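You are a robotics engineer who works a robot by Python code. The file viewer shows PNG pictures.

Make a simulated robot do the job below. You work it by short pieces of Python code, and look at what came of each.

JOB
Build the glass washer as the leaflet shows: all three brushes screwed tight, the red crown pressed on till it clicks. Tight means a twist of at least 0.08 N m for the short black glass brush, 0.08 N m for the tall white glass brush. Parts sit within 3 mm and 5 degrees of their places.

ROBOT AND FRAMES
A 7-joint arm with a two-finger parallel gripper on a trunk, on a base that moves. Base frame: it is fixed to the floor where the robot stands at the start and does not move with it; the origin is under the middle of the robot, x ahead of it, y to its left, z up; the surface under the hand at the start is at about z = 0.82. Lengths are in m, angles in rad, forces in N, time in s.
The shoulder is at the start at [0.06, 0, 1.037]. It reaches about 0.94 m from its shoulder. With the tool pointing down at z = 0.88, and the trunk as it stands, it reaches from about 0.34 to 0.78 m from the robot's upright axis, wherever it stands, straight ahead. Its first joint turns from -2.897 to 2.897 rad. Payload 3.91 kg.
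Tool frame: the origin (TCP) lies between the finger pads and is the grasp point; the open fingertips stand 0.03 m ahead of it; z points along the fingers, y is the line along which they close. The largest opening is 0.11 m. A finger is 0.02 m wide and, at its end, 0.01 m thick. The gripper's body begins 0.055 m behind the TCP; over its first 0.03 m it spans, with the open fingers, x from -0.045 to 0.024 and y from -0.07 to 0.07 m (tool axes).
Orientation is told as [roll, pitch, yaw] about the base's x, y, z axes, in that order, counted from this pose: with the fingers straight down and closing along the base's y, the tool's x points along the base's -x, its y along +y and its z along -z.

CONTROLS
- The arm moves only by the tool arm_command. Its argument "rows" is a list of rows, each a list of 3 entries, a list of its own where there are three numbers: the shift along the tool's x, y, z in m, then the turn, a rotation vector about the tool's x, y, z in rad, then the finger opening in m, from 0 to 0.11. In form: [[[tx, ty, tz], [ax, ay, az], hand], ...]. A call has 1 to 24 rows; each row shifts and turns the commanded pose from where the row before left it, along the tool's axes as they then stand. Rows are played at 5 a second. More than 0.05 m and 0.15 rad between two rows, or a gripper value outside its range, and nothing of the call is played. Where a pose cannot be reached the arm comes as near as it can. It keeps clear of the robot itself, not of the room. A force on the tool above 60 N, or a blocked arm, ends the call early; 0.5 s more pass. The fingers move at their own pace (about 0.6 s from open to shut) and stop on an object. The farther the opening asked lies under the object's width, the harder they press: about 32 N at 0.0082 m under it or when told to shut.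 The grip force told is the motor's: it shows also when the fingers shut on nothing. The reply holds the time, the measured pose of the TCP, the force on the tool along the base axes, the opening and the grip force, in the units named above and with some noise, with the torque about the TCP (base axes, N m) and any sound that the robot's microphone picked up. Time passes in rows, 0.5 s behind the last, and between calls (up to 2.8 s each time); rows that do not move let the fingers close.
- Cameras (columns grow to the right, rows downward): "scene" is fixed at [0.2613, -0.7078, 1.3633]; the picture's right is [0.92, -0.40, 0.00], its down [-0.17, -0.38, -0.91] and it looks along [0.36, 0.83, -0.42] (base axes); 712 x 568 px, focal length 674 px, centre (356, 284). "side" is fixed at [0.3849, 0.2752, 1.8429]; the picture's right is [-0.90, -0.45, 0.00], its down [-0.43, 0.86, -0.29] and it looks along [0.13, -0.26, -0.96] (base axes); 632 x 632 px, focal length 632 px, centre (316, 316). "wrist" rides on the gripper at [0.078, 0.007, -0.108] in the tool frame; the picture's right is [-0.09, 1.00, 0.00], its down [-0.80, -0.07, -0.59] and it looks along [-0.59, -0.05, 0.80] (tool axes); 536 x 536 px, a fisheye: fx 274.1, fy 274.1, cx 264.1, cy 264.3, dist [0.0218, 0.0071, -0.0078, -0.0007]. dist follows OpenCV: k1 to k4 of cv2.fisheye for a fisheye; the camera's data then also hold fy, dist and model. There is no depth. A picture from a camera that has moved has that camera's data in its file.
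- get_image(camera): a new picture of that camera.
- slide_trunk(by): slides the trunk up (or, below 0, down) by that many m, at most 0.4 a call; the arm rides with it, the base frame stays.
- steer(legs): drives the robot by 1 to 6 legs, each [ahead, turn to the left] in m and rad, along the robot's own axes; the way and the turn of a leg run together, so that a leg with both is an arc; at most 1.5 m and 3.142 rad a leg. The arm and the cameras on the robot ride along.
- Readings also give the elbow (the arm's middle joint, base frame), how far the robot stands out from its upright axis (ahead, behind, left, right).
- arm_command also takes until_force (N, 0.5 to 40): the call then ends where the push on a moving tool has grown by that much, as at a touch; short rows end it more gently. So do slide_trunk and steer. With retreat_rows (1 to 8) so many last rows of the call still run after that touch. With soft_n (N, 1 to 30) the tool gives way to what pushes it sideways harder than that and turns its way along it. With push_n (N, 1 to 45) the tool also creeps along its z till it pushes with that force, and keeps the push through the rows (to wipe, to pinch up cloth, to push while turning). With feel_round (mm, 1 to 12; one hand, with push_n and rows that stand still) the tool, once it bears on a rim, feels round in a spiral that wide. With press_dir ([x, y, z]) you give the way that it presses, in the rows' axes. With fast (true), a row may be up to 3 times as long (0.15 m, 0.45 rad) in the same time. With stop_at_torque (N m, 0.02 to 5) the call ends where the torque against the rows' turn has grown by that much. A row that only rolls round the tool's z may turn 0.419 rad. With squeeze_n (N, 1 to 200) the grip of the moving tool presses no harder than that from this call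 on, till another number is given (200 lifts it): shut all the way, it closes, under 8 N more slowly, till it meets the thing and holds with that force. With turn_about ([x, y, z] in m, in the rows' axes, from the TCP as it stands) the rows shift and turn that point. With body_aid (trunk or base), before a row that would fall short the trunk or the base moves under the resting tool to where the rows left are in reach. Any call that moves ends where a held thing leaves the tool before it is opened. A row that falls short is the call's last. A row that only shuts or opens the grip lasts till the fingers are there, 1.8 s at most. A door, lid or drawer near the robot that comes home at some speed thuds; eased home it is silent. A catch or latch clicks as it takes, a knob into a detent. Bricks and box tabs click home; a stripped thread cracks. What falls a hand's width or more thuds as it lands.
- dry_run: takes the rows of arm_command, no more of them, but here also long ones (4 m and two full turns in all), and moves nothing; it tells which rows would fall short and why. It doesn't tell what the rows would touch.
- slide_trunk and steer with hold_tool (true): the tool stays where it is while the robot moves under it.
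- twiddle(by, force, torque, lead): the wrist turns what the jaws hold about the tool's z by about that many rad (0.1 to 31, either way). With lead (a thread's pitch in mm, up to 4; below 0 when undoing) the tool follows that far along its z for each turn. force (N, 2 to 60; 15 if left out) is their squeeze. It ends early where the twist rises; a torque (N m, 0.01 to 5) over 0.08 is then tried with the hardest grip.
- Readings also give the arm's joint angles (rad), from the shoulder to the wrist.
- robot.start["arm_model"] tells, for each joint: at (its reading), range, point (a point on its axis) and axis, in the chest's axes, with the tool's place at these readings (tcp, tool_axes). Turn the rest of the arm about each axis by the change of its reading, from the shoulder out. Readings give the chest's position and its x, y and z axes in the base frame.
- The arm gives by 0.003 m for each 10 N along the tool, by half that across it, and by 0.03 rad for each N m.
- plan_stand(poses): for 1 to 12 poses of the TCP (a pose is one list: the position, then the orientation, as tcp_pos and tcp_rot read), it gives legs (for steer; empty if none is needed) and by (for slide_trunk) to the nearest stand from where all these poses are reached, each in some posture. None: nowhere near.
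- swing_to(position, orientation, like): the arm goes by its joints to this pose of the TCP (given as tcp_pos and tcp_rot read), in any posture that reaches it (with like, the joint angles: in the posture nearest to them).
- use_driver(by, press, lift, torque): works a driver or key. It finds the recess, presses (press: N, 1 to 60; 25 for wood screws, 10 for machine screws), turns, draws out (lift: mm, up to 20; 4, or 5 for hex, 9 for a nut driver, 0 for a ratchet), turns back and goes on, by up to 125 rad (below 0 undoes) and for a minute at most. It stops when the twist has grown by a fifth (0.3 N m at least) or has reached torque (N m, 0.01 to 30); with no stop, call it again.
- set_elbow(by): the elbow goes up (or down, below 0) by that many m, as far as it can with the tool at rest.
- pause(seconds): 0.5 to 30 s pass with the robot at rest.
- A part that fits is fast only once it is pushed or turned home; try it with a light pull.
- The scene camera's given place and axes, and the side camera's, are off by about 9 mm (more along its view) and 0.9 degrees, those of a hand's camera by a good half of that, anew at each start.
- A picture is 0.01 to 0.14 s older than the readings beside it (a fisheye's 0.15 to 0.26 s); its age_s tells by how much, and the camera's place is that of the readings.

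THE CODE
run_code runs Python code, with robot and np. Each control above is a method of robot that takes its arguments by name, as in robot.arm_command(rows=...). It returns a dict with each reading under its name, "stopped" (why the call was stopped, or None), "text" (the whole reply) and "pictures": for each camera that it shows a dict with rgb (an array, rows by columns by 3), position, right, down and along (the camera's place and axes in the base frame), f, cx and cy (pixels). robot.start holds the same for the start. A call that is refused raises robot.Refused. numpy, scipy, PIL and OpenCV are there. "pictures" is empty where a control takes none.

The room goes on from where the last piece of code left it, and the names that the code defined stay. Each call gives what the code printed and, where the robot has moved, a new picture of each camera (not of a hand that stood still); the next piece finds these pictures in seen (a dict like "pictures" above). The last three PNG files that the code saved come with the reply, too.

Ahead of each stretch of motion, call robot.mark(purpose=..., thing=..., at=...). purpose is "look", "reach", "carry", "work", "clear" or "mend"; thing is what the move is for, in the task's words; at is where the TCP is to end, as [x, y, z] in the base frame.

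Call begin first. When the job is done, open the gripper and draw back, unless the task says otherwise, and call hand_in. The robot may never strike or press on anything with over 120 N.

Request:
begin()

```text
The code runs in /workdir/runs/start0.
t: 0.0
tcp_pos: [0.4425, -0.0169, 1.0876]
tcp_rot: [-0.001, 0.001, -0.001]
contact_force: [0.2, 0.4, 0.4]
moment: [0.0, -0.01, -0.01]
width: 0.1101
gripper_force: 0.1
joint angles: [0.056, 0.037, 0.01, 1.997, 0.0, 1.108, -0.045]
elbow: [0.1135, -0.0015, 1.4161]
trunk travel left (down, up): [-0.482, 0.128]
robot x, y, heading: [-0.0009, -0.0027, 0.002]
stands out: [0.486, 0.25, 0.258, 0.258]
chest position: [0.0, 0.0002, 1.0364]
chest axes: [[1.0, 0.0, 0.0], [0.0, 1.0, -0.0001], [0.0, 0.0001, 1.0]]
at 0 s; pictures: scene, wrist, side
```

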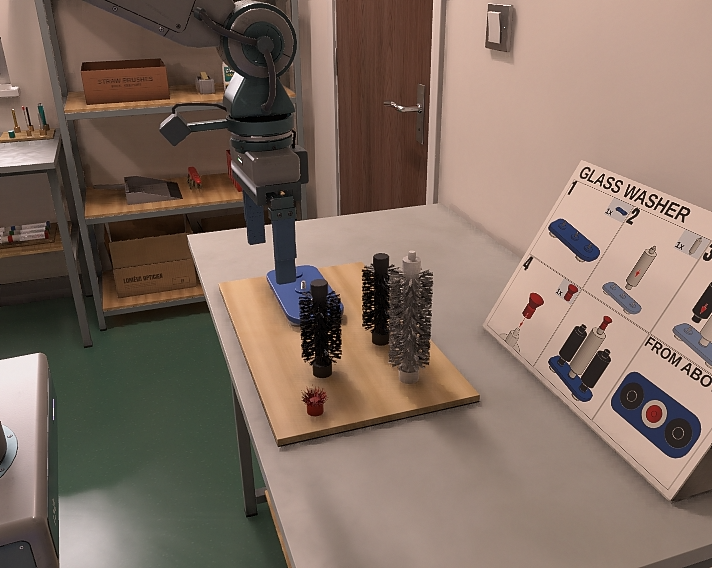

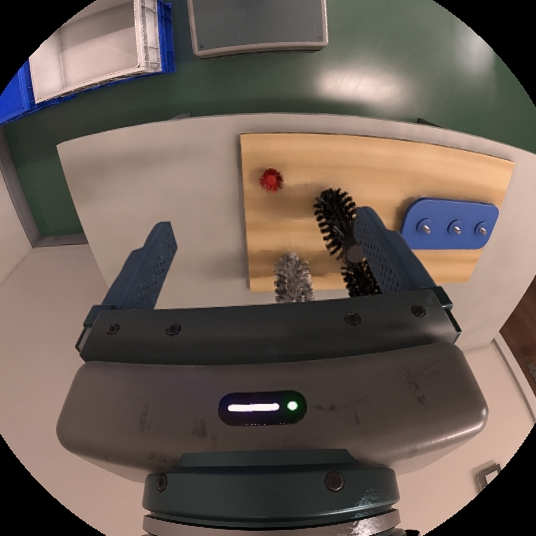

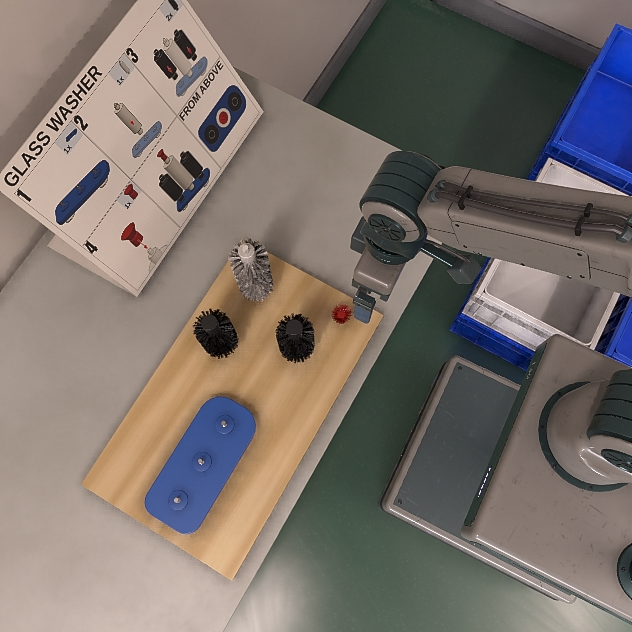

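```python
from PIL import Image
import cv2
print({k:v for k,v in robot.start.items() if k not in('pictures',)})
P=robot.start['pictures']
for k,v in P.items():
    print(k,{a:b for a,b in v.items() if a!='rgb'})
def crop(p,box,s,name):
    im=Image.fromarray(np.asarray(p['rgb']).astype(np.uint8)).crop(box)
    im=im.resize((im.width*s,im.height*s),Image.LANCZOS); im.save(name)
crop(P['side'],(0,0,280,300),4,'a.png')
crop(P['scene'],(470,150,712,510),4,'b.png')
crop(P['scene'],(250,230,450,430),6,'c.png')
```

```text
{'stopped': None, 'text': 't: 0.0\ntcp_pos: [0.4425, -0.0169, 1.0876]\ntcp_rot: [-0.001, 0.001, -0.001]\ncontact_force: [0.2, 0.4, 0.4]\nmoment: [0.0, -0.01, -0.01]\nwidth: 0.1101\ngripper_force: 0.1\njoint angles: [0.056, 0.037, 0.01, 1.997, 0.0, 1.108, -0.045]\nelbow: [0.1135, -0.0015, 1.4161]\ntrunk travel left (down, up): [-0.482, 0.128]\nrobot x, y, heading: [-0.0009, -0.0027, 0.002]\nstands out: [0.486, 0.25, 0.258, 0.258]\nchest position: [0.0, 0.0002, 1.0364]\nchest axes: [[1.0, 0.0, 0.0], [0.0, 1.0, -0.0001], [0.0, 0.0001, 1.0]]', 't': 0.0, 'tcp_pos': [0.4425, -0.0169, 1.0876], 'tcp_rot': [-0.001, 0.001, -0.001], 'contact_force': [0.2, 0.4, 0.4], 'moment': [0.0, -0.01, -0.01], 'width': 0.1101, 'gripper_force': 0.1, 'joint angles': [0.056, 0.037, 0.01, 1.997, 0.0, 1.108, -0.045], 'elbow': [0.1135, -0.0015, 1.4161], 'trunk travel left (down, up)': [-0.482, 0.128], 'robot x, y, heading': [-0.0009, -0.0027, 0.002], 'stands out': [0.486, 0.25, 0.258, 0.258], 'chest position': [0.0, 0.0002, 1.0364], 'chest axes': [[1.0, 0.0, 0.0], [0.0, 1.0, -0.0001], [0.0, 0.0001, 1.0]], 'arm_model': {'at': [0.05672, 0.03595, 0.0103, 1.99683, -0.00052, 1.10881, -0.04625], 'range': [[-2.86234, 2.86234], [-1.46608, 2.05949], [-2.56563, 2.56563], [0.03491, 2.56563], [-2.86234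, 2.86234], [-2.00713, 2.00713], [-3.00197, 3.00197]], 'point': [[0.06, -0.0001, -0.1599], [0.06, -0.0001, 0.0001], [0.0641, -0.0003, 0.114], [0.1113, -0.0026, 0.3785], [0.2283, -0.008, 0.3624], [0.4411, -0.0179, 0.2563], [0.4411, -0.0179, 0.1863]], 'axis': [[0.0, 0.0001, -1.0], [0.0566, 0.9984, 0.0001], [0.0358, -0.0021, 0.9994], [0.0463, 0.9989, 0.0004], [0.8942, -0.0413, -0.4457], [0.0461, 0.9989, 0.0], [-0.0001, 0.0, -1.0]], 'slides': [False, False, False, False, False, False, False], 'tcp': [0.4411, -0.0179, 0.0513], 'tool_axes': [[-1.0, -0.0001, 0.0001], [-0.0001, 1.0, 0.0], [-0.0001, 0.0, -1.0]]}}
scene {'position': array([ 0.2613, -0.7078,  1.3633]), 'right': array([ 0.9178, -0.3971,  0.    ]), 'down': array([-0.1653, -0.3821, -0.9092]), 'along': array([ 0.361 ,  0.8345, -0.4163]), 'f': 674.4, 'cx': 356.0, 'cy': 284.0, 'age_s': 0.08}
wrist {'position': array([ 0.3638, -0.0087,  1.1962]), 'right': array([ 8.810e-02,  9.961e-01, -9.000e-04]), 'down': array([ 0.8012, -0.0704,  0.5942]), 'along': array([ 0.5919, -0.053 , -0.8043]), 'f': 274.1, 'cx': 264.1, 'cy': 264.3, 'fy': 274.1, 'dist': array([ 0.0218,  0.0071, -0.0078, -0.0007]), 'model': 'fisheye', 'age_s': 0.19}
side {'position': array([0.3849, 0.2752, 1.8429]), 'right': array([-0.8955, -0.445 ,  0.    ]), 'down': array([-0.4255,  0.8562, -0.2929]), 'along': array([ 0.1303, -0.2623, -0.9562]), 'f': 632.4, 'cx': 316.0, 'cy': 316.0, 'age_s': 0.099}
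at 0 s; pictures: a.png, b.png, c.png
```

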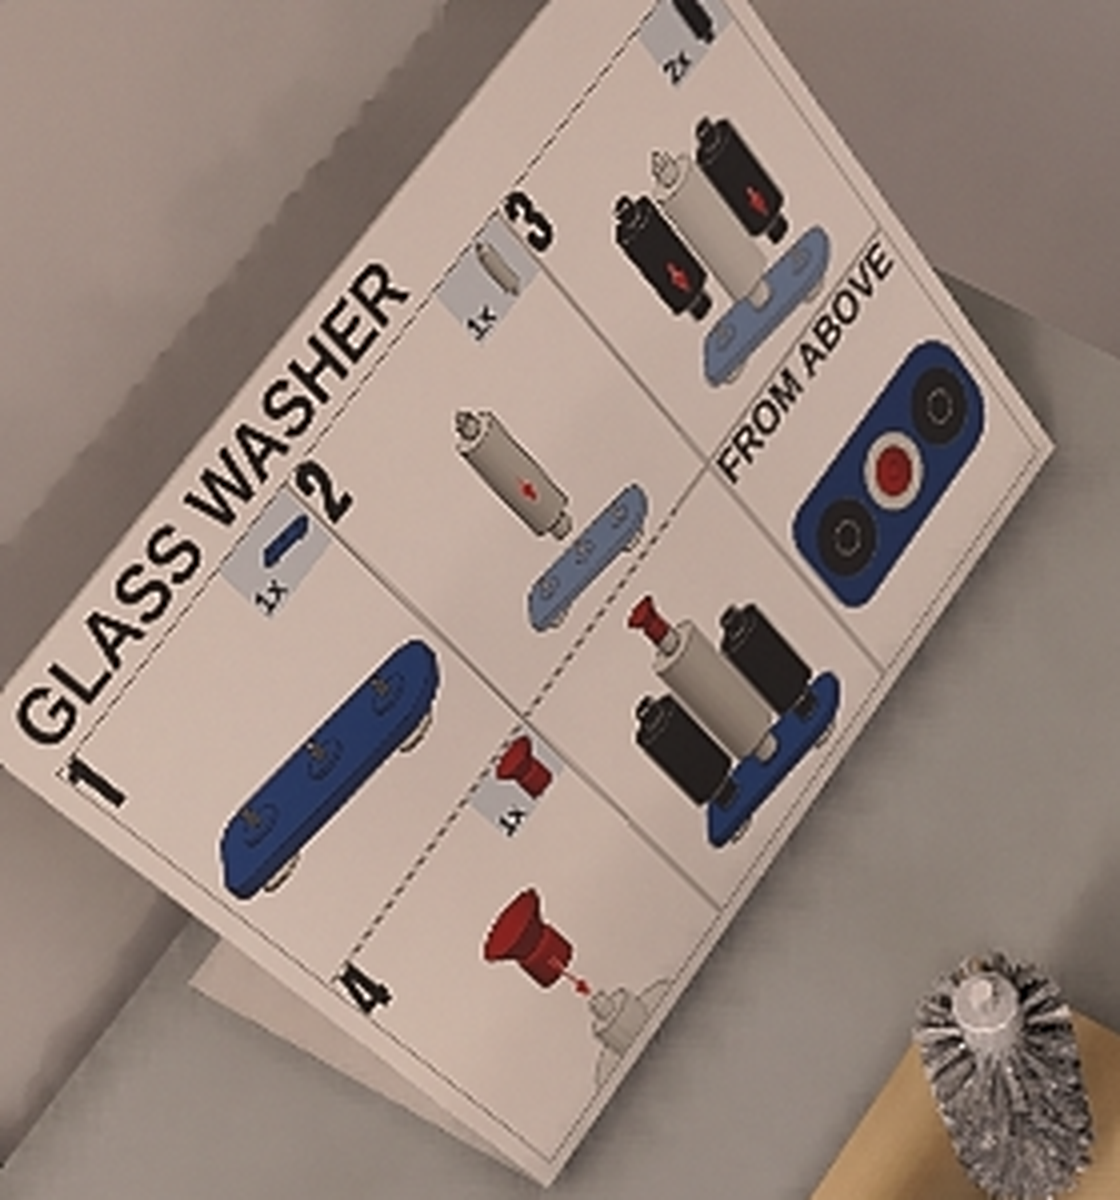

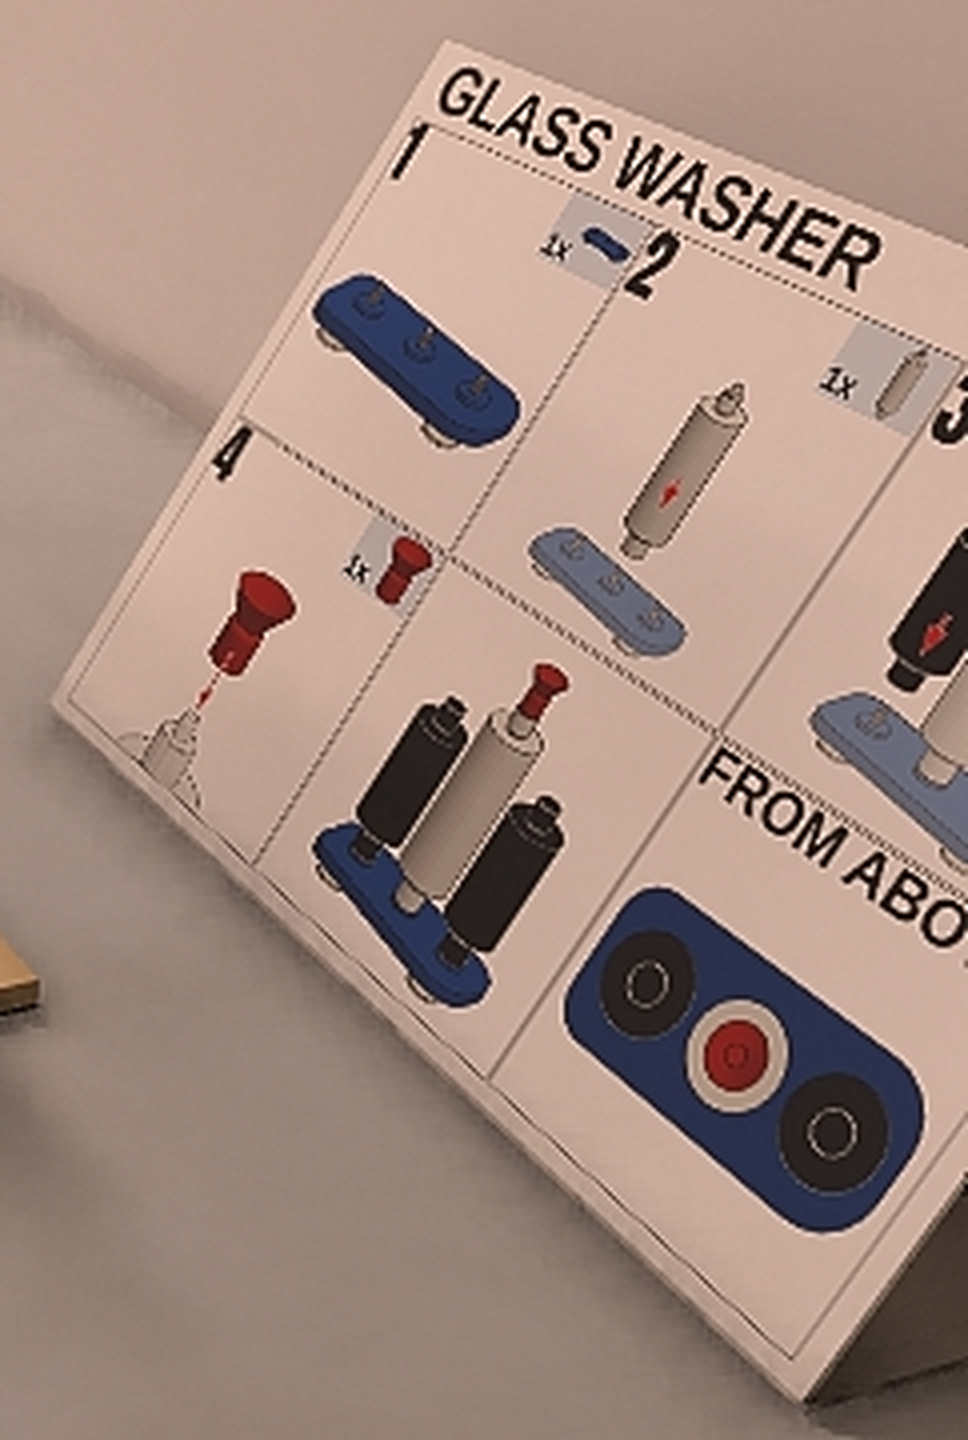

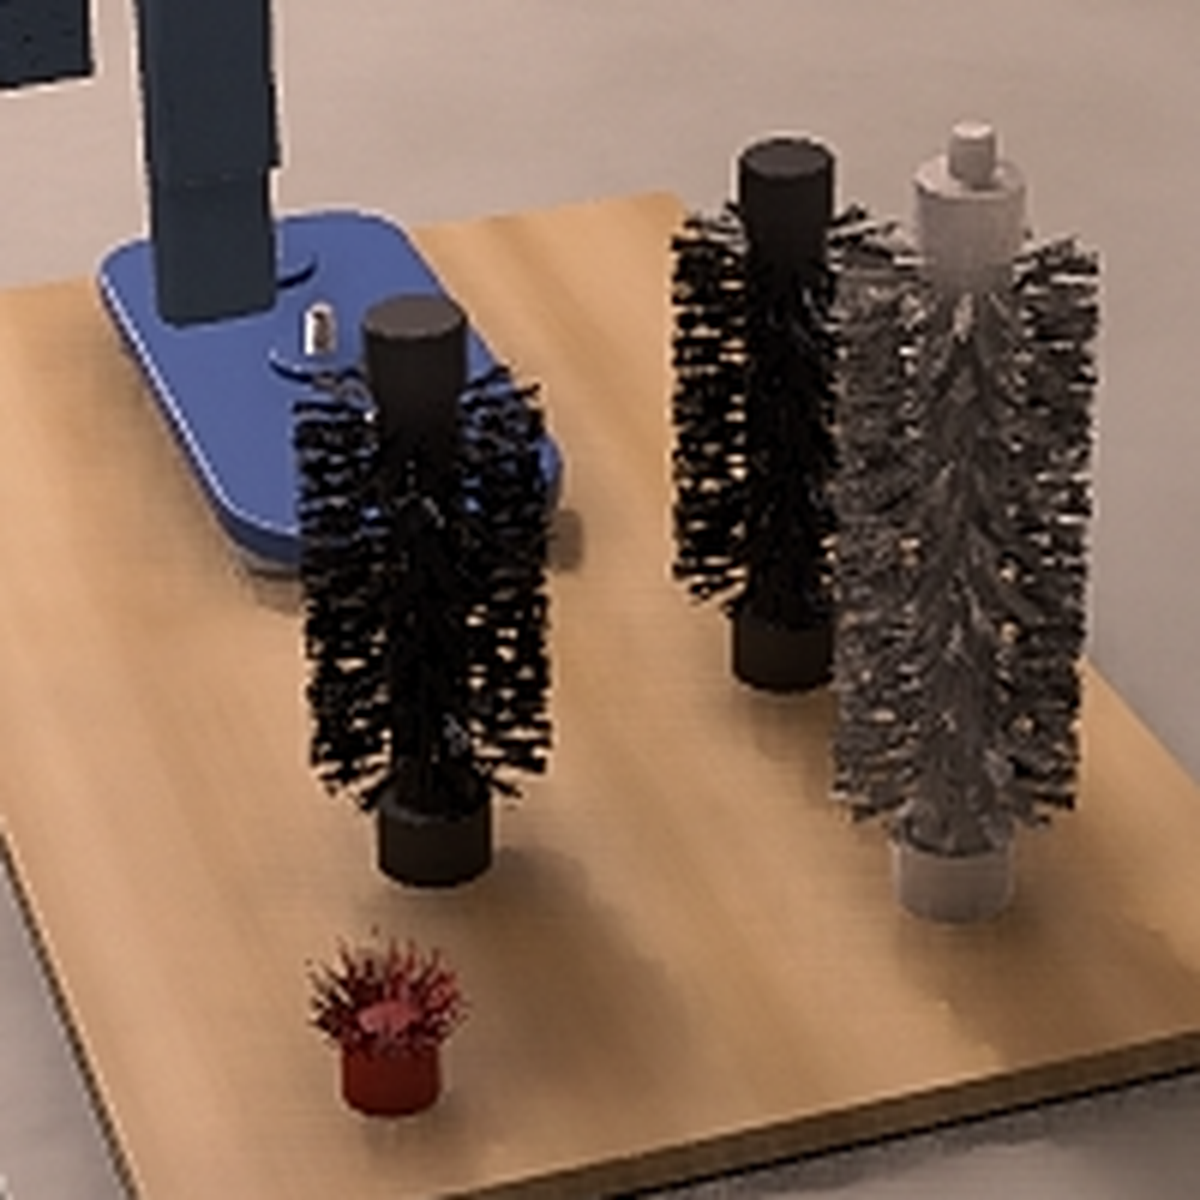

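```python
def avg(cam,n=8):
    ps=[robot.get_image(camera=cam)['pictures'][cam] for i in range(n)]
    p=dict(ps[-1]); p['rgb']=np.mean([q['rgb'].astype(float) for q in ps],0)
    for k in ('position','right','down','along'):
        p[k]=np.mean([q[k] for q in ps],0)
    return p
r=robot.get_image(camera='wrist'); print(r['text']); print(r.keys())
A0={c:avg(c) for c in ('scene','side','wrist')}
from PIL import ImageDraw
def crop(p,box,s,name,gain=1.0,gamma=1.0,marks=None,grid=10):
    a=np.clip(np.asarray(p['rgb'],float)/255*gain,0,1)**gamma*255
    im=Image.fromarray(a.astype(np.uint8)).crop(box)
    im=im.resize((im.width*s,im.height*s),Image.BICUBIC)
    d=ImageDraw.Draw(im)
    if grid:
        for x in range((box[0]//grid+1)*grid,box[2],grid):
            X=(x-box[0]+.5)*s; d.line([(X,0),(X,8)],fill=(0,255,0)); d.text((X+2,8),str(x),fill=(0,255,0))
        for y in range((box[1]//grid+1)*grid,box[3],grid):
            Y=(y-box[1]+.5)*s; d.line([(0,Y),(8,Y)],fill=(0,255,0)); d.text((10,Y-5),str(y),fill=(0,255,0))
    if marks is not None:
        for (x,y) in marks:
            X=(x-box[0]+.5)*s;Y=(y-box[1]+.5)*s
            d.ellipse([X-1.5,Y-1.5,X+1.5,Y+1.5],fill=(0,255,255))
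    if name: im.save(name)
    return im
crop(A0['side'],(180,225,390,375),6,'a.png',gamma=.7)
crop(A0['side'],(70,380,280,590),6,'b.png',gamma=.8)
crop(A0['wrist'],(230,120,530,320),5,'c.png',gamma=.8)
```

```text
taken
dict_keys(['stopped', 'text', 'taken', 'pictures'])
at 0 s; pictures: a.png, b.png, c.png
```

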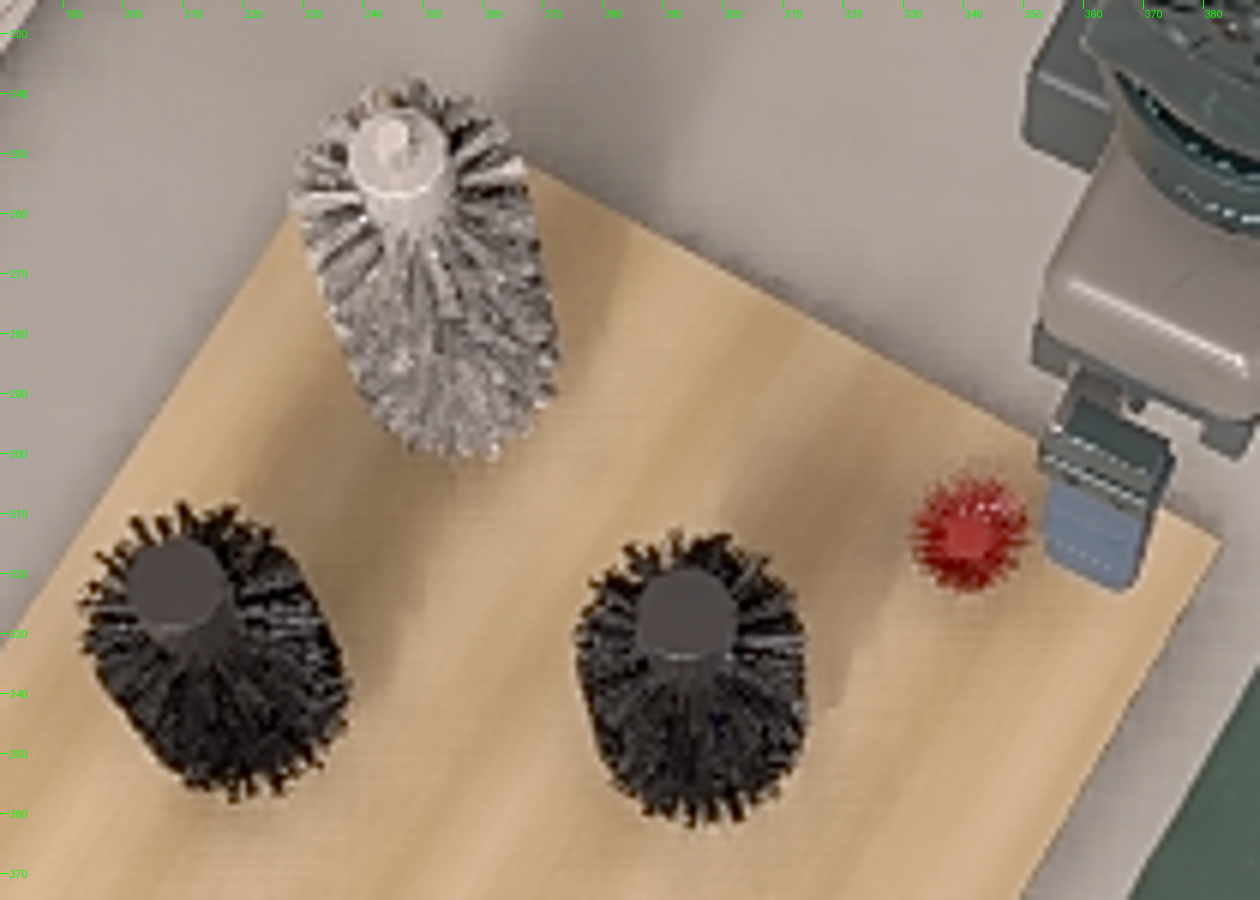

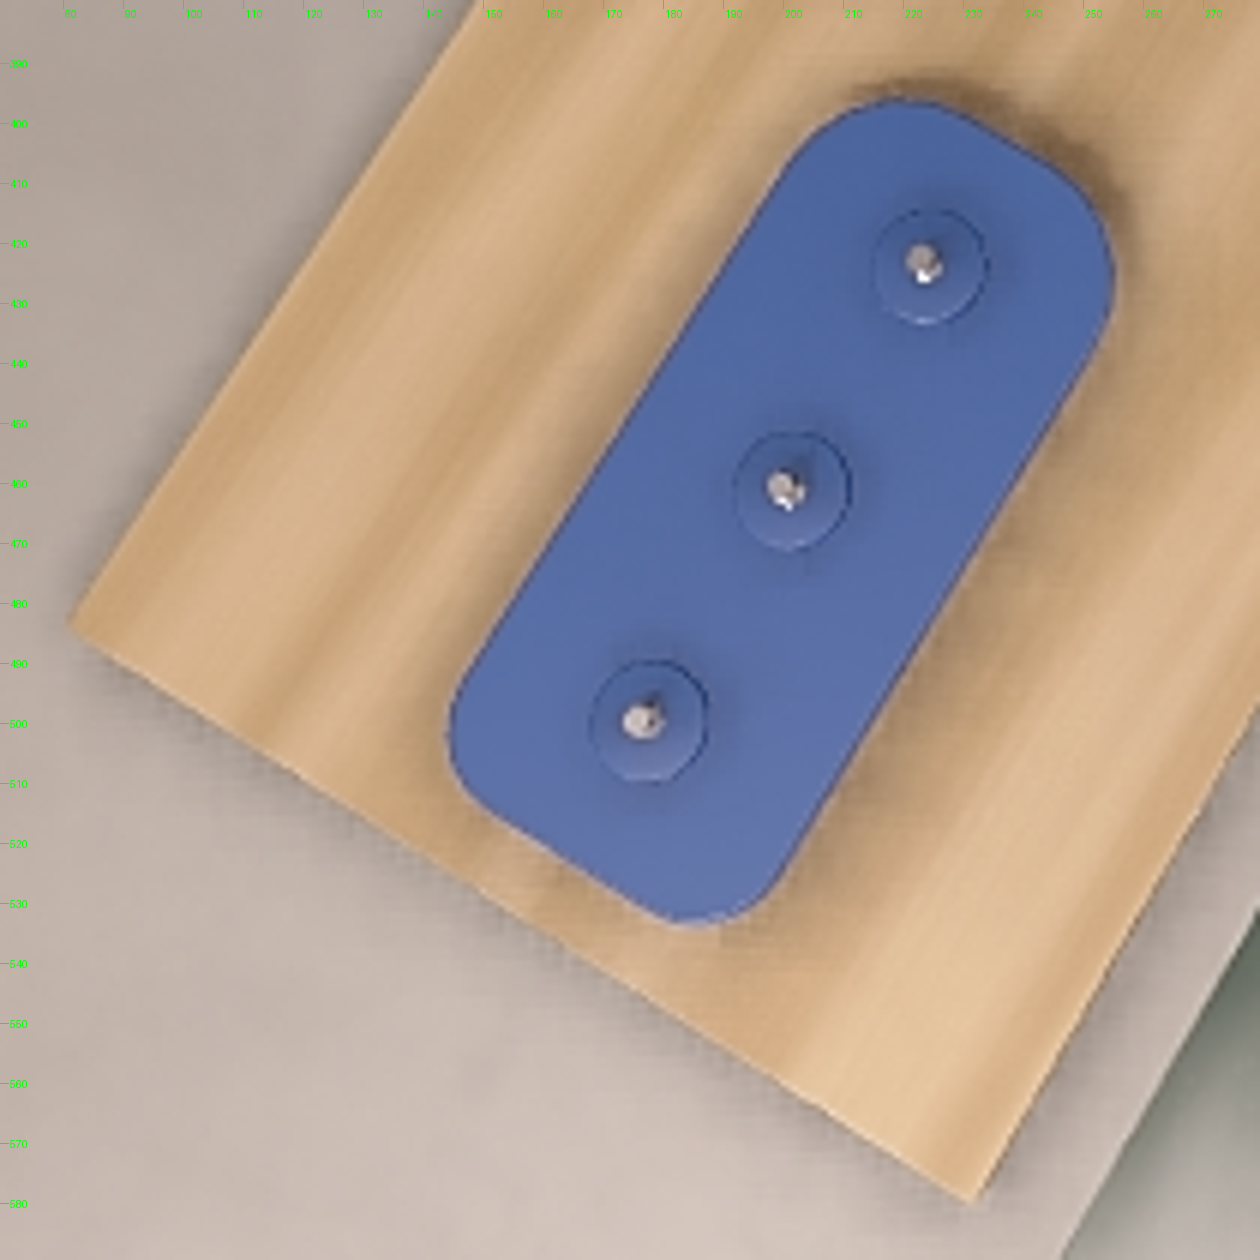

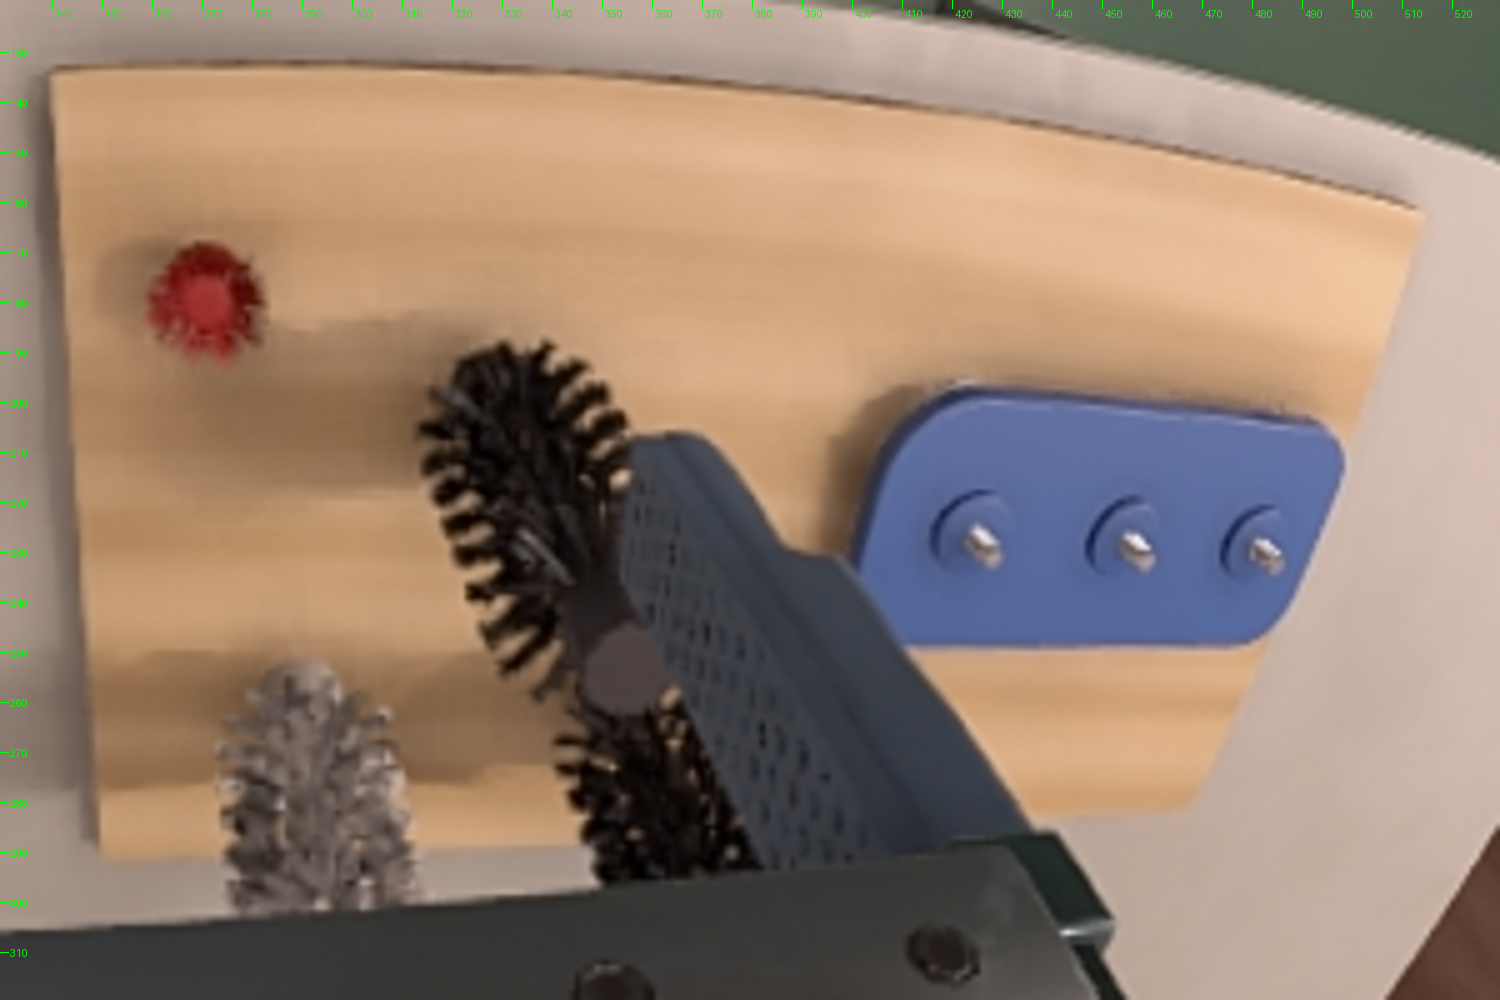

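```python
crop(A0['scene'],(210,170,370,330),8,'a.png',gamma=.7)
crop(A0['scene'],(265,240,490,455),6,'b.png',gamma=.7)
crop(A0['wrist'],(70,190,470,380),4,'c.png',gamma=.7)
```

```text
at 0 s; pictures: a.png, b.png, c.png
```

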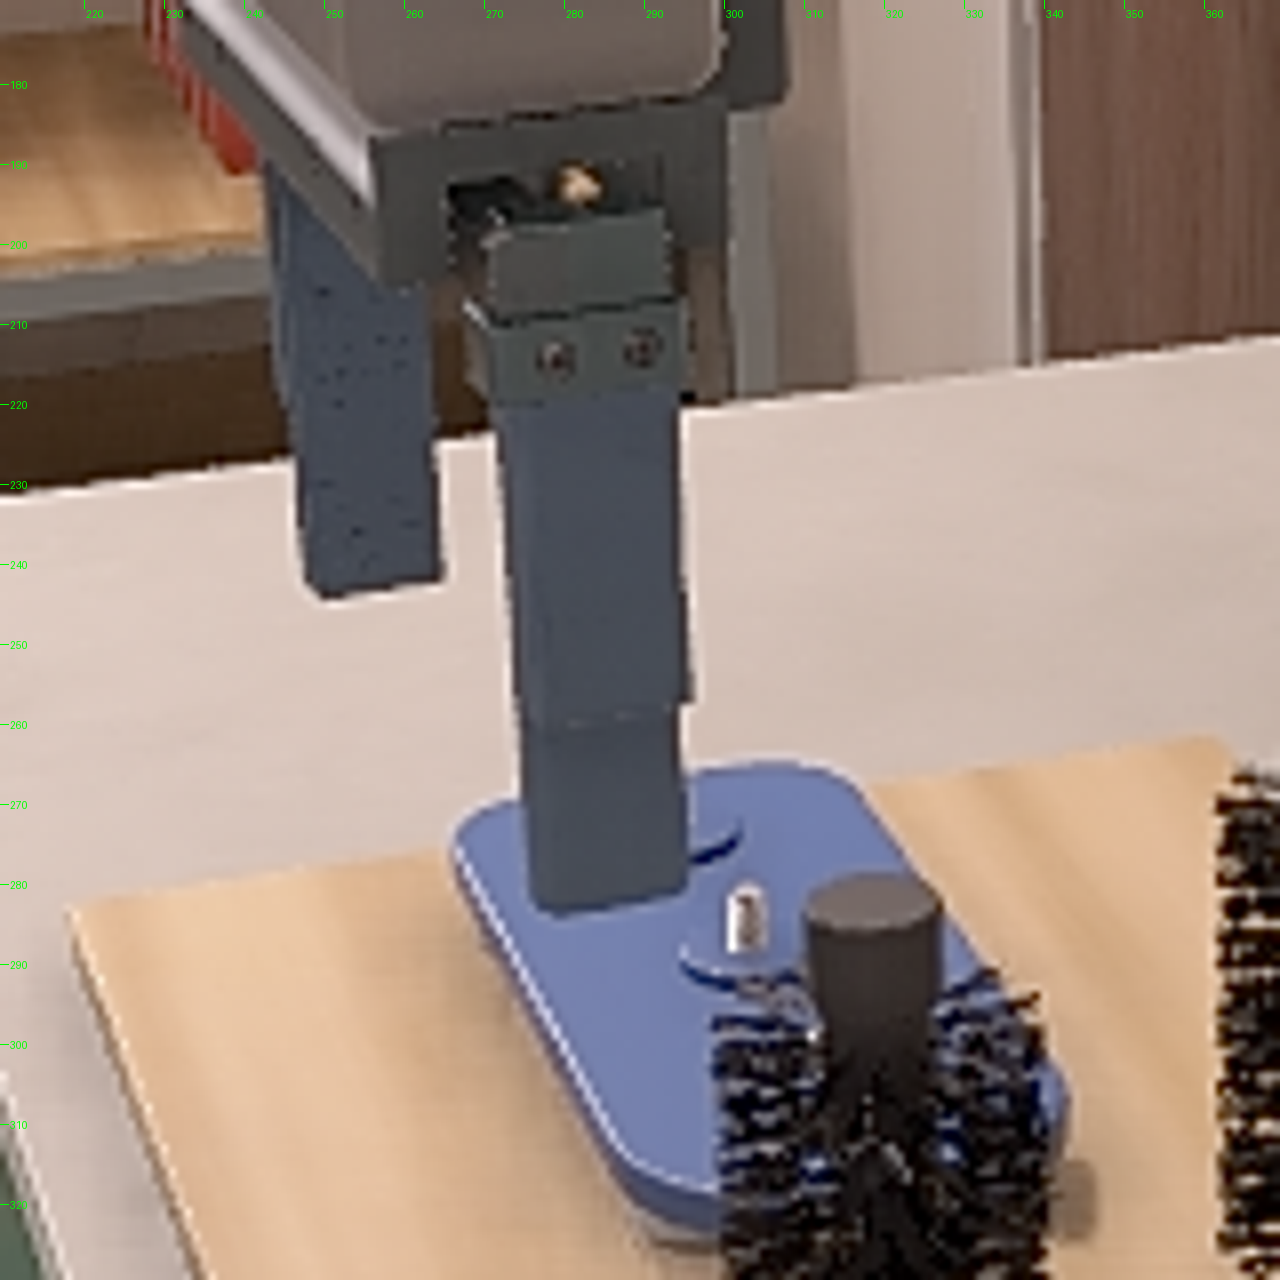

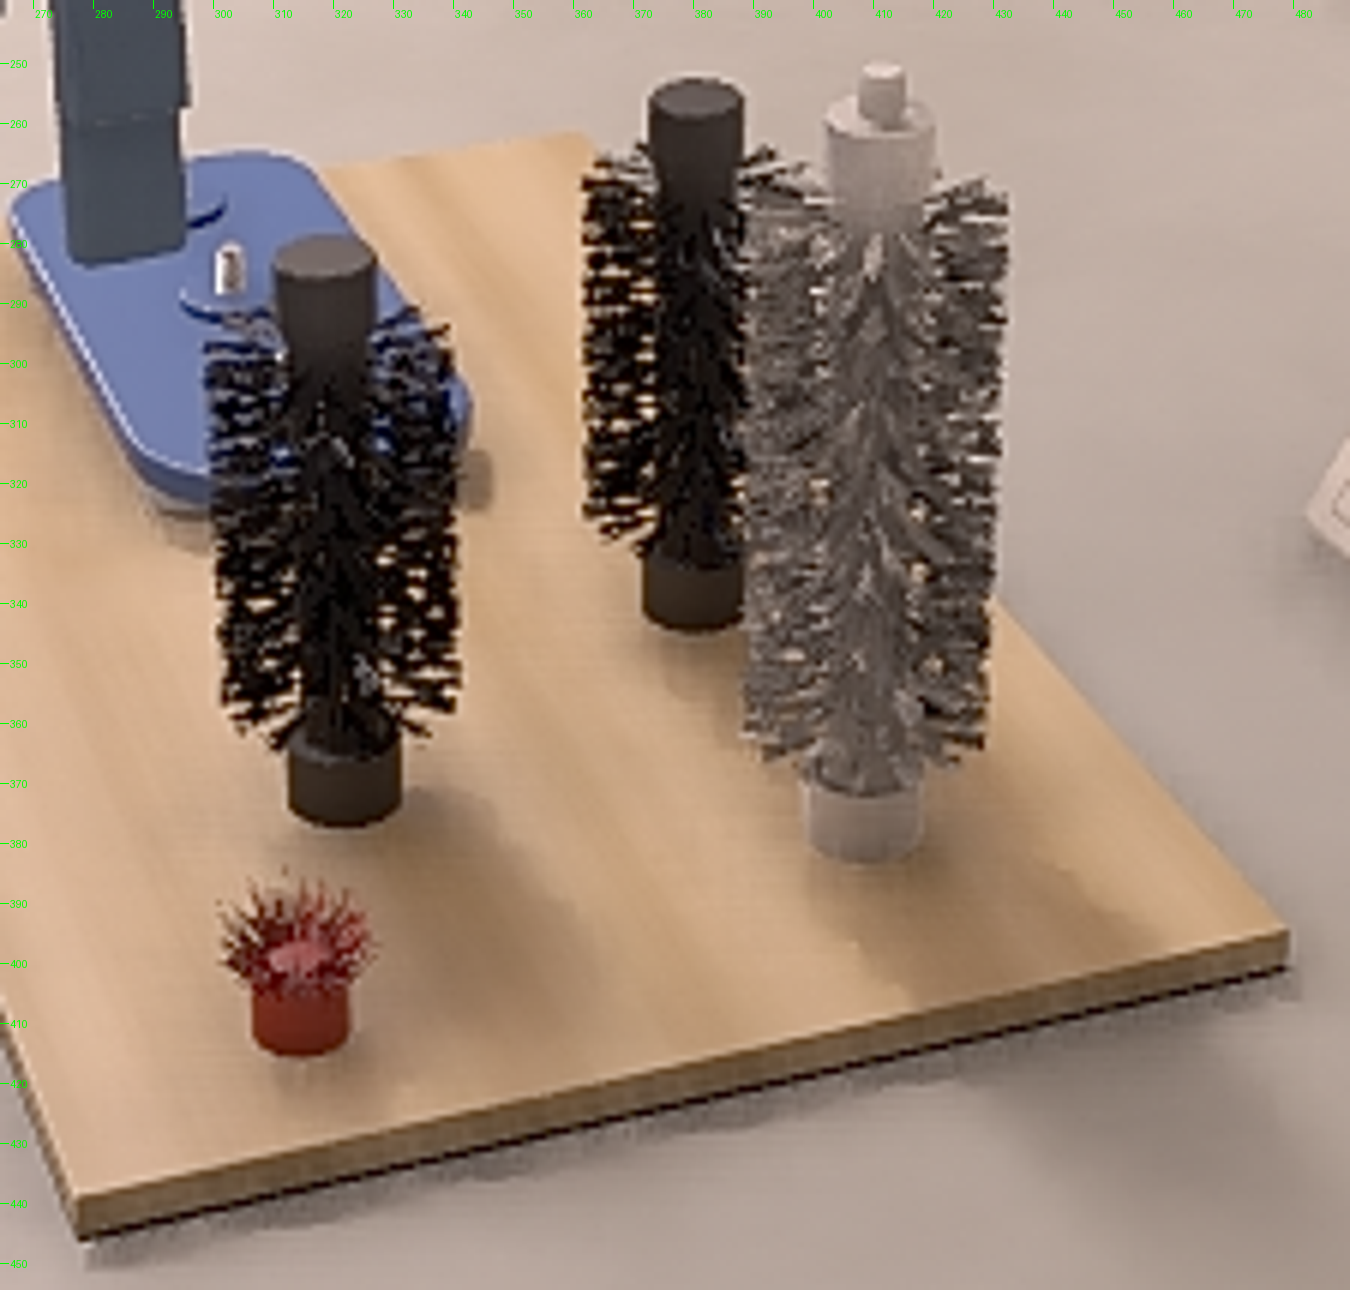

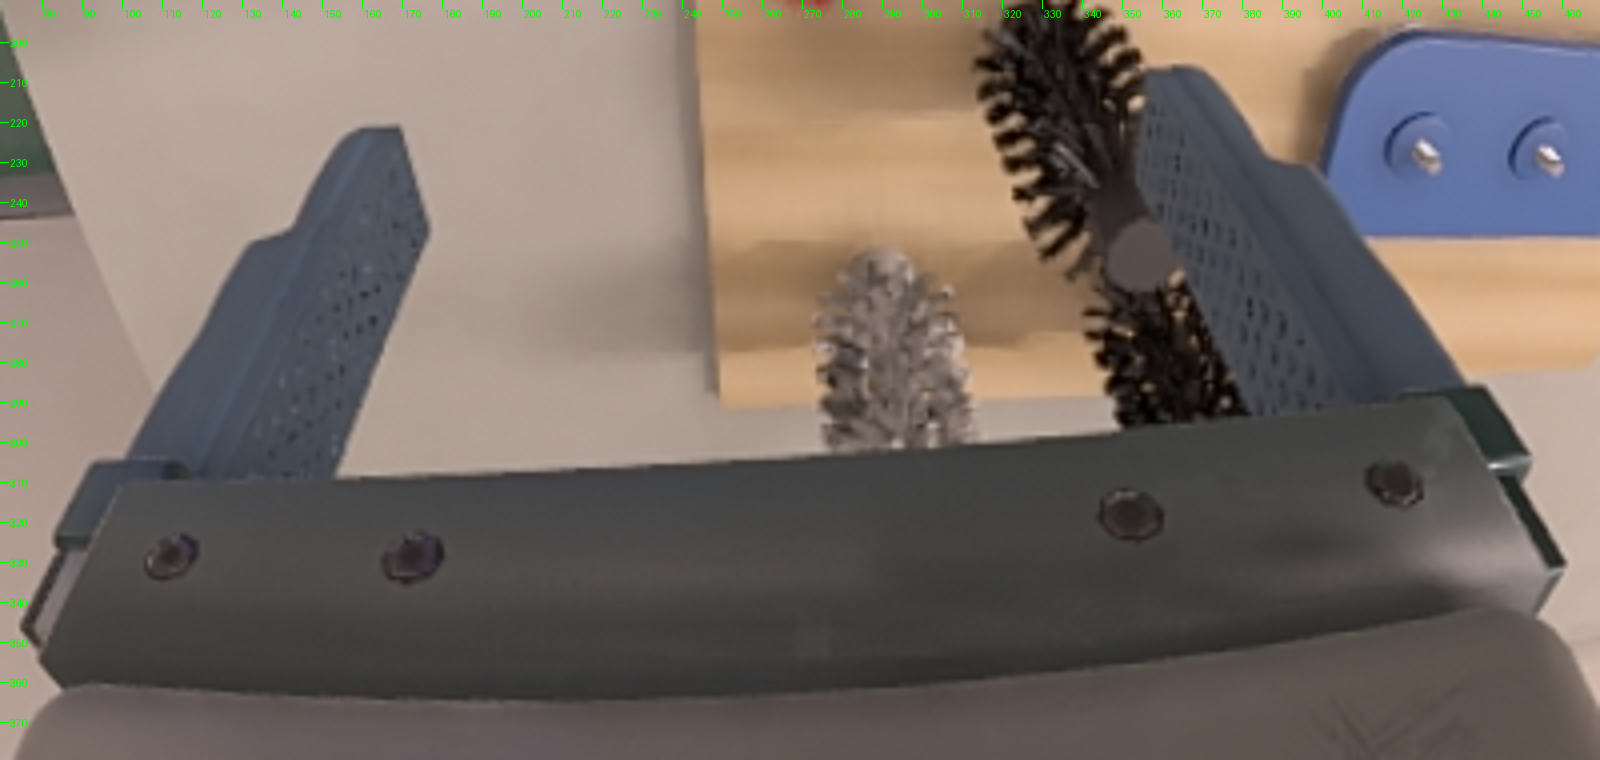

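```python
from scipy.spatial.transform import Rotation as Rot
from scipy.optimize import least_squares
R0=np.diag([-1.,1,-1])
def Rtool(rpy): return Rot.from_euler('xyz',rpy).as_matrix()@R0
def camR(p):
    M=np.array([p['right'],p['down'],p['along']]).T
    u,s,vt=np.linalg.svd(M); return u@vt
def corr(p,e):
    R=camR(p); return np.array(p['position'])+R@e[:3], R@Rot.from_rotvec(e[3:]).as_matrix()
def projc(p,Xc):
    Xc=np.atleast_2d(Xc)
    if p.get('model')=='fisheye':
        r=np.hypot(Xc[:,0],Xc[:,1]); th=np.arctan2(r,Xc[:,2]); k=p['dist']
        td=th*(1+k[0]*th**2+k[1]*th**4+k[2]*th**6+k[3]*th**8)
        return np.c_[p['cx']+p['f']*td*Xc[:,0]/r,p['cy']+p['f']*td*Xc[:,1]/r]
    return np.c_[p['cx']-.5+p['f']*Xc[:,0]/Xc[:,2],p['cy']-.5+p['f']*Xc[:,1]/Xc[:,2]]
def proj(p,e,X):
    c,R=corr(p,e); return projc(p,(np.atleast_2d(X)-c)@R)
views={'scene0':('scene',A0['scene']),'side0':('side',A0['side']),'w0':('wrist',A0['wrist'])}
T0=np.array(robot.start['tcp_pos']); RT0=Rtool(robot.start['tcp_rot'])
print(RT0.T@(P['wrist']['position']-T0), RT0.T@camR(P['wrist']))
print(A0['wrist']['position'],P['wrist']['position'])
obs=[]
def add(n,**kw):
    for v,uv in kw.items(): obs.append((n,v,np.array(uv,float)))
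add('C1',scene0=(277.5,439),side0=(383,314.7),w0=(239.7,133.9))
add('C2',scene0=(479.5,394.5),w0=(249.7,291.5))
add('C3',scene0=(361.5,261.6),side0=(80.7,484),w0=(467.5,281.3))
add('C4',scene0=(218.3,283.4),side0=(232,580.2),w0=(514.1,161.7))
add('B1',scene0=(318.6,282.1),side0=(293.8,326.8),w0=(355.1,253.1))
add('B2',scene0=(380.6,255.7),side0=(208.7,321.7))
add('Wp',scene0=(411.5,251.2),side0=(244.7,247.2))
add('W',scene0=(411.2,259.2),side0=(245.5,249.8))
add('K',scene0=(314,399.2),side0=(340.8,314),w0=(270.9,179.3))
add('S2',scene0=(302.7,280.8),side0=(199.8,460.7),w0=(457.9,231.3))
add('S1',side0=(223.2,422.6),w0=(427.1,230.5))
add('S3',side0=(175.8,499.7),w0=(483.9,232.2))
add('D2',scene0=(303.2,287.3),side0=(201.4,460.9),w0=(455.3,226.9))
add('D1',side0=(224.4,423.6),w0=(424.2,225.9))
add('D3',side0=(177.6,499.7),w0=(481.5,228.2))
add('B1f',scene0=(322,372.6))
add('B2f',scene0=(380.3,340.5))
add('Wf',scene0=(408.2,378.3))
add('Kf',scene0=(314.7,410.9))
known=[] # (view, X, uv, sigma)
def tp(x,y,z,T=T0,R=RT0): return T+R@np.array([x,y,z])
known+= [('w0',tp(.01,-.055,.03),(169.5,221),1),('w0',tp(-.01,-.055,.03),(177.3,247.5),1),('w0',tp(.01,.055,.03),(355.8,206.5),1),('w0',tp(-.01,.055,.03),(353.3,234.5),1)]
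known+= [('scene0',tp(0,.055,.03),(257,243),.7),('scene0',tp(0,-.065,.03),(286.5,282.2),1)]
for v,X,uv,s in known: print(v,proj(views[v][1],np.zeros(6),X),uv)
cams=['scene','side','wrist']
PT={}
def solve(verbose=True):
    global E,PT
    names=sorted({o[0] for o in obs})
    x0=np.r_[np.zeros(18),np.concatenate([PT.get(n,[.5,.1,.85]) for n in names])]
    def un(x): return {c:x[6*i:6*i+6] for i,c in enumerate(cams)},{n:x[18+3*i:21+3*i] for i,n in enumerate(names)}
    def f(x):
        E,Q=un(x); r=[]
        for n,v,uv in obs:
            c,p=views[v]; r+=list((proj(p,E[c],Q[n])[0]-uv)/.4)
        for v,X,uv,s in known:
            c,p=views[v]; r+=list((proj(p,E[c],X)[0]-uv)/s)
        for c,k in zip(cams,(1,1,.55)):
            r+=list(E[c]/(k*np.array([.005,.005,.009,.009,.009,.009])))
        zs=[Q[n][2] for n in('C1','C2','C3','C4','B1f','B2f','Wf','Kf')]
        r+=list((np.array(zs)-np.mean(zs))/.0002)
        for a,b in(('B1','B1f'),('B2','B2f'),('W','Wf'),('W','Wp'),('K','Kf'),('S1','D1'),('S2','D2'),('S3','D3')):
            r+=list((Q[a]-Q[b])[:2]/.0002)
        for a,b in(('B1','B2'),('S1','S2'),('S3','S2'),('D1','D2'),('D3','D2')): r.append((Q[a]-Q[b])[2]/.0001)
        r+=list((Q['S1']+Q['S3']-2*Q['S2'])[:2]/.0001)
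        return np.array(r)
    s=least_squares(f,x0,x_scale=.01); E,PT=un(s.x)
    sd=np.sqrt(np.diag(np.linalg.inv(s.jac.T@s.jac)))
    if verbose:
        print('cost',2*s.cost,len(s.fun)-len(x0))
        for c in cams: print(c,E[c].round(4))
        for i,n in enumerate(names): print(n,PT[n].round(4),(sd[18+3*i:21+3*i]*1e3).round(1))
        for i,o in enumerate(obs):
            rr=s.fun[2*i:2*i+2]*.4
            if np.abs(rr).max()>.7: print('res',o[:2],rr.round(2))
        for v,X,uv,s_ in known: print(v,(proj(views[v][1],E[views[v][0]],X)[0]-uv).round(2))
np.set_printoptions(suppress=True,precision=4,linewidth=150)
solve()
```

```text
[ 0.07881672  0.00801277 -0.1085293 ] [[-8.71127055e-02 -8.00684408e-01 -5.92719036e-01]
 [ 9.96198434e-01 -7.01571334e-02 -5.16396744e-02]
 [-2.36386348e-04 -5.94964247e-01  8.03752132e-01]]
[ 0.3638 -0.0087  1.1962] [ 0.3638 -0.0087  1.1962]
w0 [[168.33553771 225.70049063]] (169.5, 221)
w0 [[176.75358678 253.37946034]] (177.3, 247.5)
w0 [[356.15901223 210.89005639]] (355.8, 206.5)
w0 [[353.30354028 240.40515867]] (353.3, 234.5)
scene0 [[248.08305887 252.93271123]] (257, 243)
scene0 [[277.8678414  291.81607395]] (286.5, 282.2)
cost 67.2364844169603 68
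scene [ 0.0006 -0.0016  0.0115 -0.0183 -0.0167  0.0063]
side [-0.0038 -0.0033  0.0011 -0.0081 -0.0044  0.0035]
wrist [-0.0019  0.0007 -0.002  -0.0179  0.009   0.0057]
B1 [0.5293 0.0725 0.9728] [1.  0.8 1.1]
B1f [0.5293 0.0725 0.8297] [1.  0.9 2. ]
B2 [0.642  0.1197 0.9728] [1.7 1.3 1.1]
B2f [0.642  0.1197 0.8298] [1.7 1.3 2. ]
C1 [ 0.4276 -0.0448  0.8298] [0.7 0.7 2. ]
C2 [ 0.7052 -0.0635  0.8297] [2.1 1.1 2. ]
C3 [0.7344 0.4113 0.8297] [2.7 3.1 2. ]
C4 [0.4578 0.4289 0.8297] [1.5 3.1 2. ]
D1 [0.5739 0.2319 0.8548] [1.5 1.8 1.9]
D2 [0.5781 0.2974 0.8548] [1.6 2.2 1.9]
D3 [0.5824 0.3628 0.8548] [1.8 2.7 1.9]
K [ 0.4891 -0.0092  0.8487] [0.8 0.7 1.9]
Kf [ 0.4891 -0.0092  0.8298] [0.8 0.7 2. ]
S1 [0.5739 0.2319 0.8665] [1.5 1.8 1.8]
S2 [0.5782 0.2974 0.8665] [1.6 2.2 1.8]
S3 [0.5825 0.3628 0.8665] [1.8 2.7 1.8]
W [0.6353 0.0108 1.0116] [1.5 0.9 1. ]
Wf [0.6352 0.0108 0.8297] [1.6 0.9 2. ]
Wp [0.6352 0.0109 1.0225] [1.5 0.9 1. ]
res ('S3', 'w0') [ 0.81 -0.05]
w0 [ 0.13 -0.34]
w0 [0.65 0.6 ]
w0 [-0.37 -1.22]
w0 [-0.71 -0.11]
scene0 [ 0.24 -0.79]
scene0 [ 0.94 -0.59]
at 0 s; pictures: none, as the robot has not moved
```

```python
from scipy.interpolate import CubicSpline, PchipInterpolator
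last=robot.start
def show(r):
    global last
    last=r
    skip=('elbow','trunk','robot x','stands','chest axes')
    print('\n'.join(l for l in r['text'].split('\n') if not l.startswith(skip))); print('--')
    return r
def rounded(pts,rad):
    pts=[np.array(p,float) for p in pts]; out=[pts[0]]
    for i in range(1,len(pts)-1):
        a,b,c=pts[i-1:i+2]; ra=rad[i-1] if hasattr(rad,'__len__') else rad
        la,lc=np.linalg.norm(a-b),np.linalg.norm(c-b)
        p=b+(a-b)/la*min(ra,la*(.5 if i>1 else 1)); q=b+(c-b)/lc*min(ra,lc*(.5 if i<len(pts)-2 else 1))
        for t in np.linspace(0,1,15): out.append((1-t)**2*p+2*t*(1-t)*b+t*t*q)
    out.append(pts[-1]); return np.array(out)
def mkrows(way,rpy,w0,w1,step=.035,rad=.04,n=None,frm=None,wspan=(0,1),rspan=(0,1)):
    p0,r0=(np.array(last['tcp_pos']),last['tcp_rot']) if frm is None else frm
    C=rounded([p0]+list(way),rad); s=np.r_[0,np.cumsum(np.linalg.norm(np.diff(C,axis=0),axis=1))]
    Ra,Rb=Rtool(r0),Rtool(rpy); rv=Rot.from_matrix(Ra.T@Rb).as_rotvec()
    if n is None: n=int(min(24,max(np.ceil(s[-1]/step),np.ceil(np.linalg.norm(rv)/.12/(rspan[1]-rspan[0])))+2))
    v=np.minimum(1,np.minimum(np.arange(1,n+1),np.arange(n,0,-1))/3); u=np.cumsum(v)/v.sum()
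    rows=[];p=np.array(p0);R=Ra
    for t in u:
        q=np.array([np.interp(t*s[-1],s,C[:,k]) for k in range(3)])
        Rq=Ra@Rot.from_rotvec(rv*np.clip((t-rspan[0])/(rspan[1]-rspan[0]),0,1)).as_matrix()
        w=w0+(w1-w0)*np.clip((t-wspan[0])/(wspan[1]-wspan[0]),0,1)
        rows.append([(R.T@(q-p)).tolist(),Rot.from_matrix(R.T@Rq).as_rotvec().tolist(),float(w)]); p,R=q,Rq
    return rows
tgt=[.6345,.0108,1.060]
rows=mkrows([[.6345,.0108,1.088],tgt],[0,0,0],.11,.05,rad=.04)
print(robot.dry_run(rows=rows)['text'])
robot.mark(purpose='reach',thing='tall white glass brush',at=[.635,.011,1.025])
r=show(robot.arm_command(rows=rows)); r1=r
A1={c:avg(c) for c in cams}
print(A1['wrist']['position'], r['pictures'].keys())
crop(A1['scene'],(340,170,480,300),9,'a.png',gamma=.8)
crop(A1['wrist'],(190,160,350,320),8,'b.png',gamma=.8)
crop(A1['wrist'],(170,30,510,260),4,'c.png',gamma=.8)
```

```text
every row is in reach
t: 2.1
tcp_pos: [0.6328, 0.0111, 1.0607]
tcp_rot: [0.001, 0.001, -0.001]
contact_force: [0.3, 0.7, 0.4]
moment: [0.02, 0.04, 0.01]
width: 0.0499
gripper_force: 0.1
joint angles: [0.002, 0.545, 0.03, 1.353, -0.016, 1.244, 0.03]
joints allow a turn about the tool's z of: [3.491, -3.665]
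chest position: [0.0, 0.0002, 1.0364]
--
[0.5558 0.0175 1.1687] dict_keys([])
at 2 s; pictures: scene, wrist, side, a.png, b.png, c.png
```

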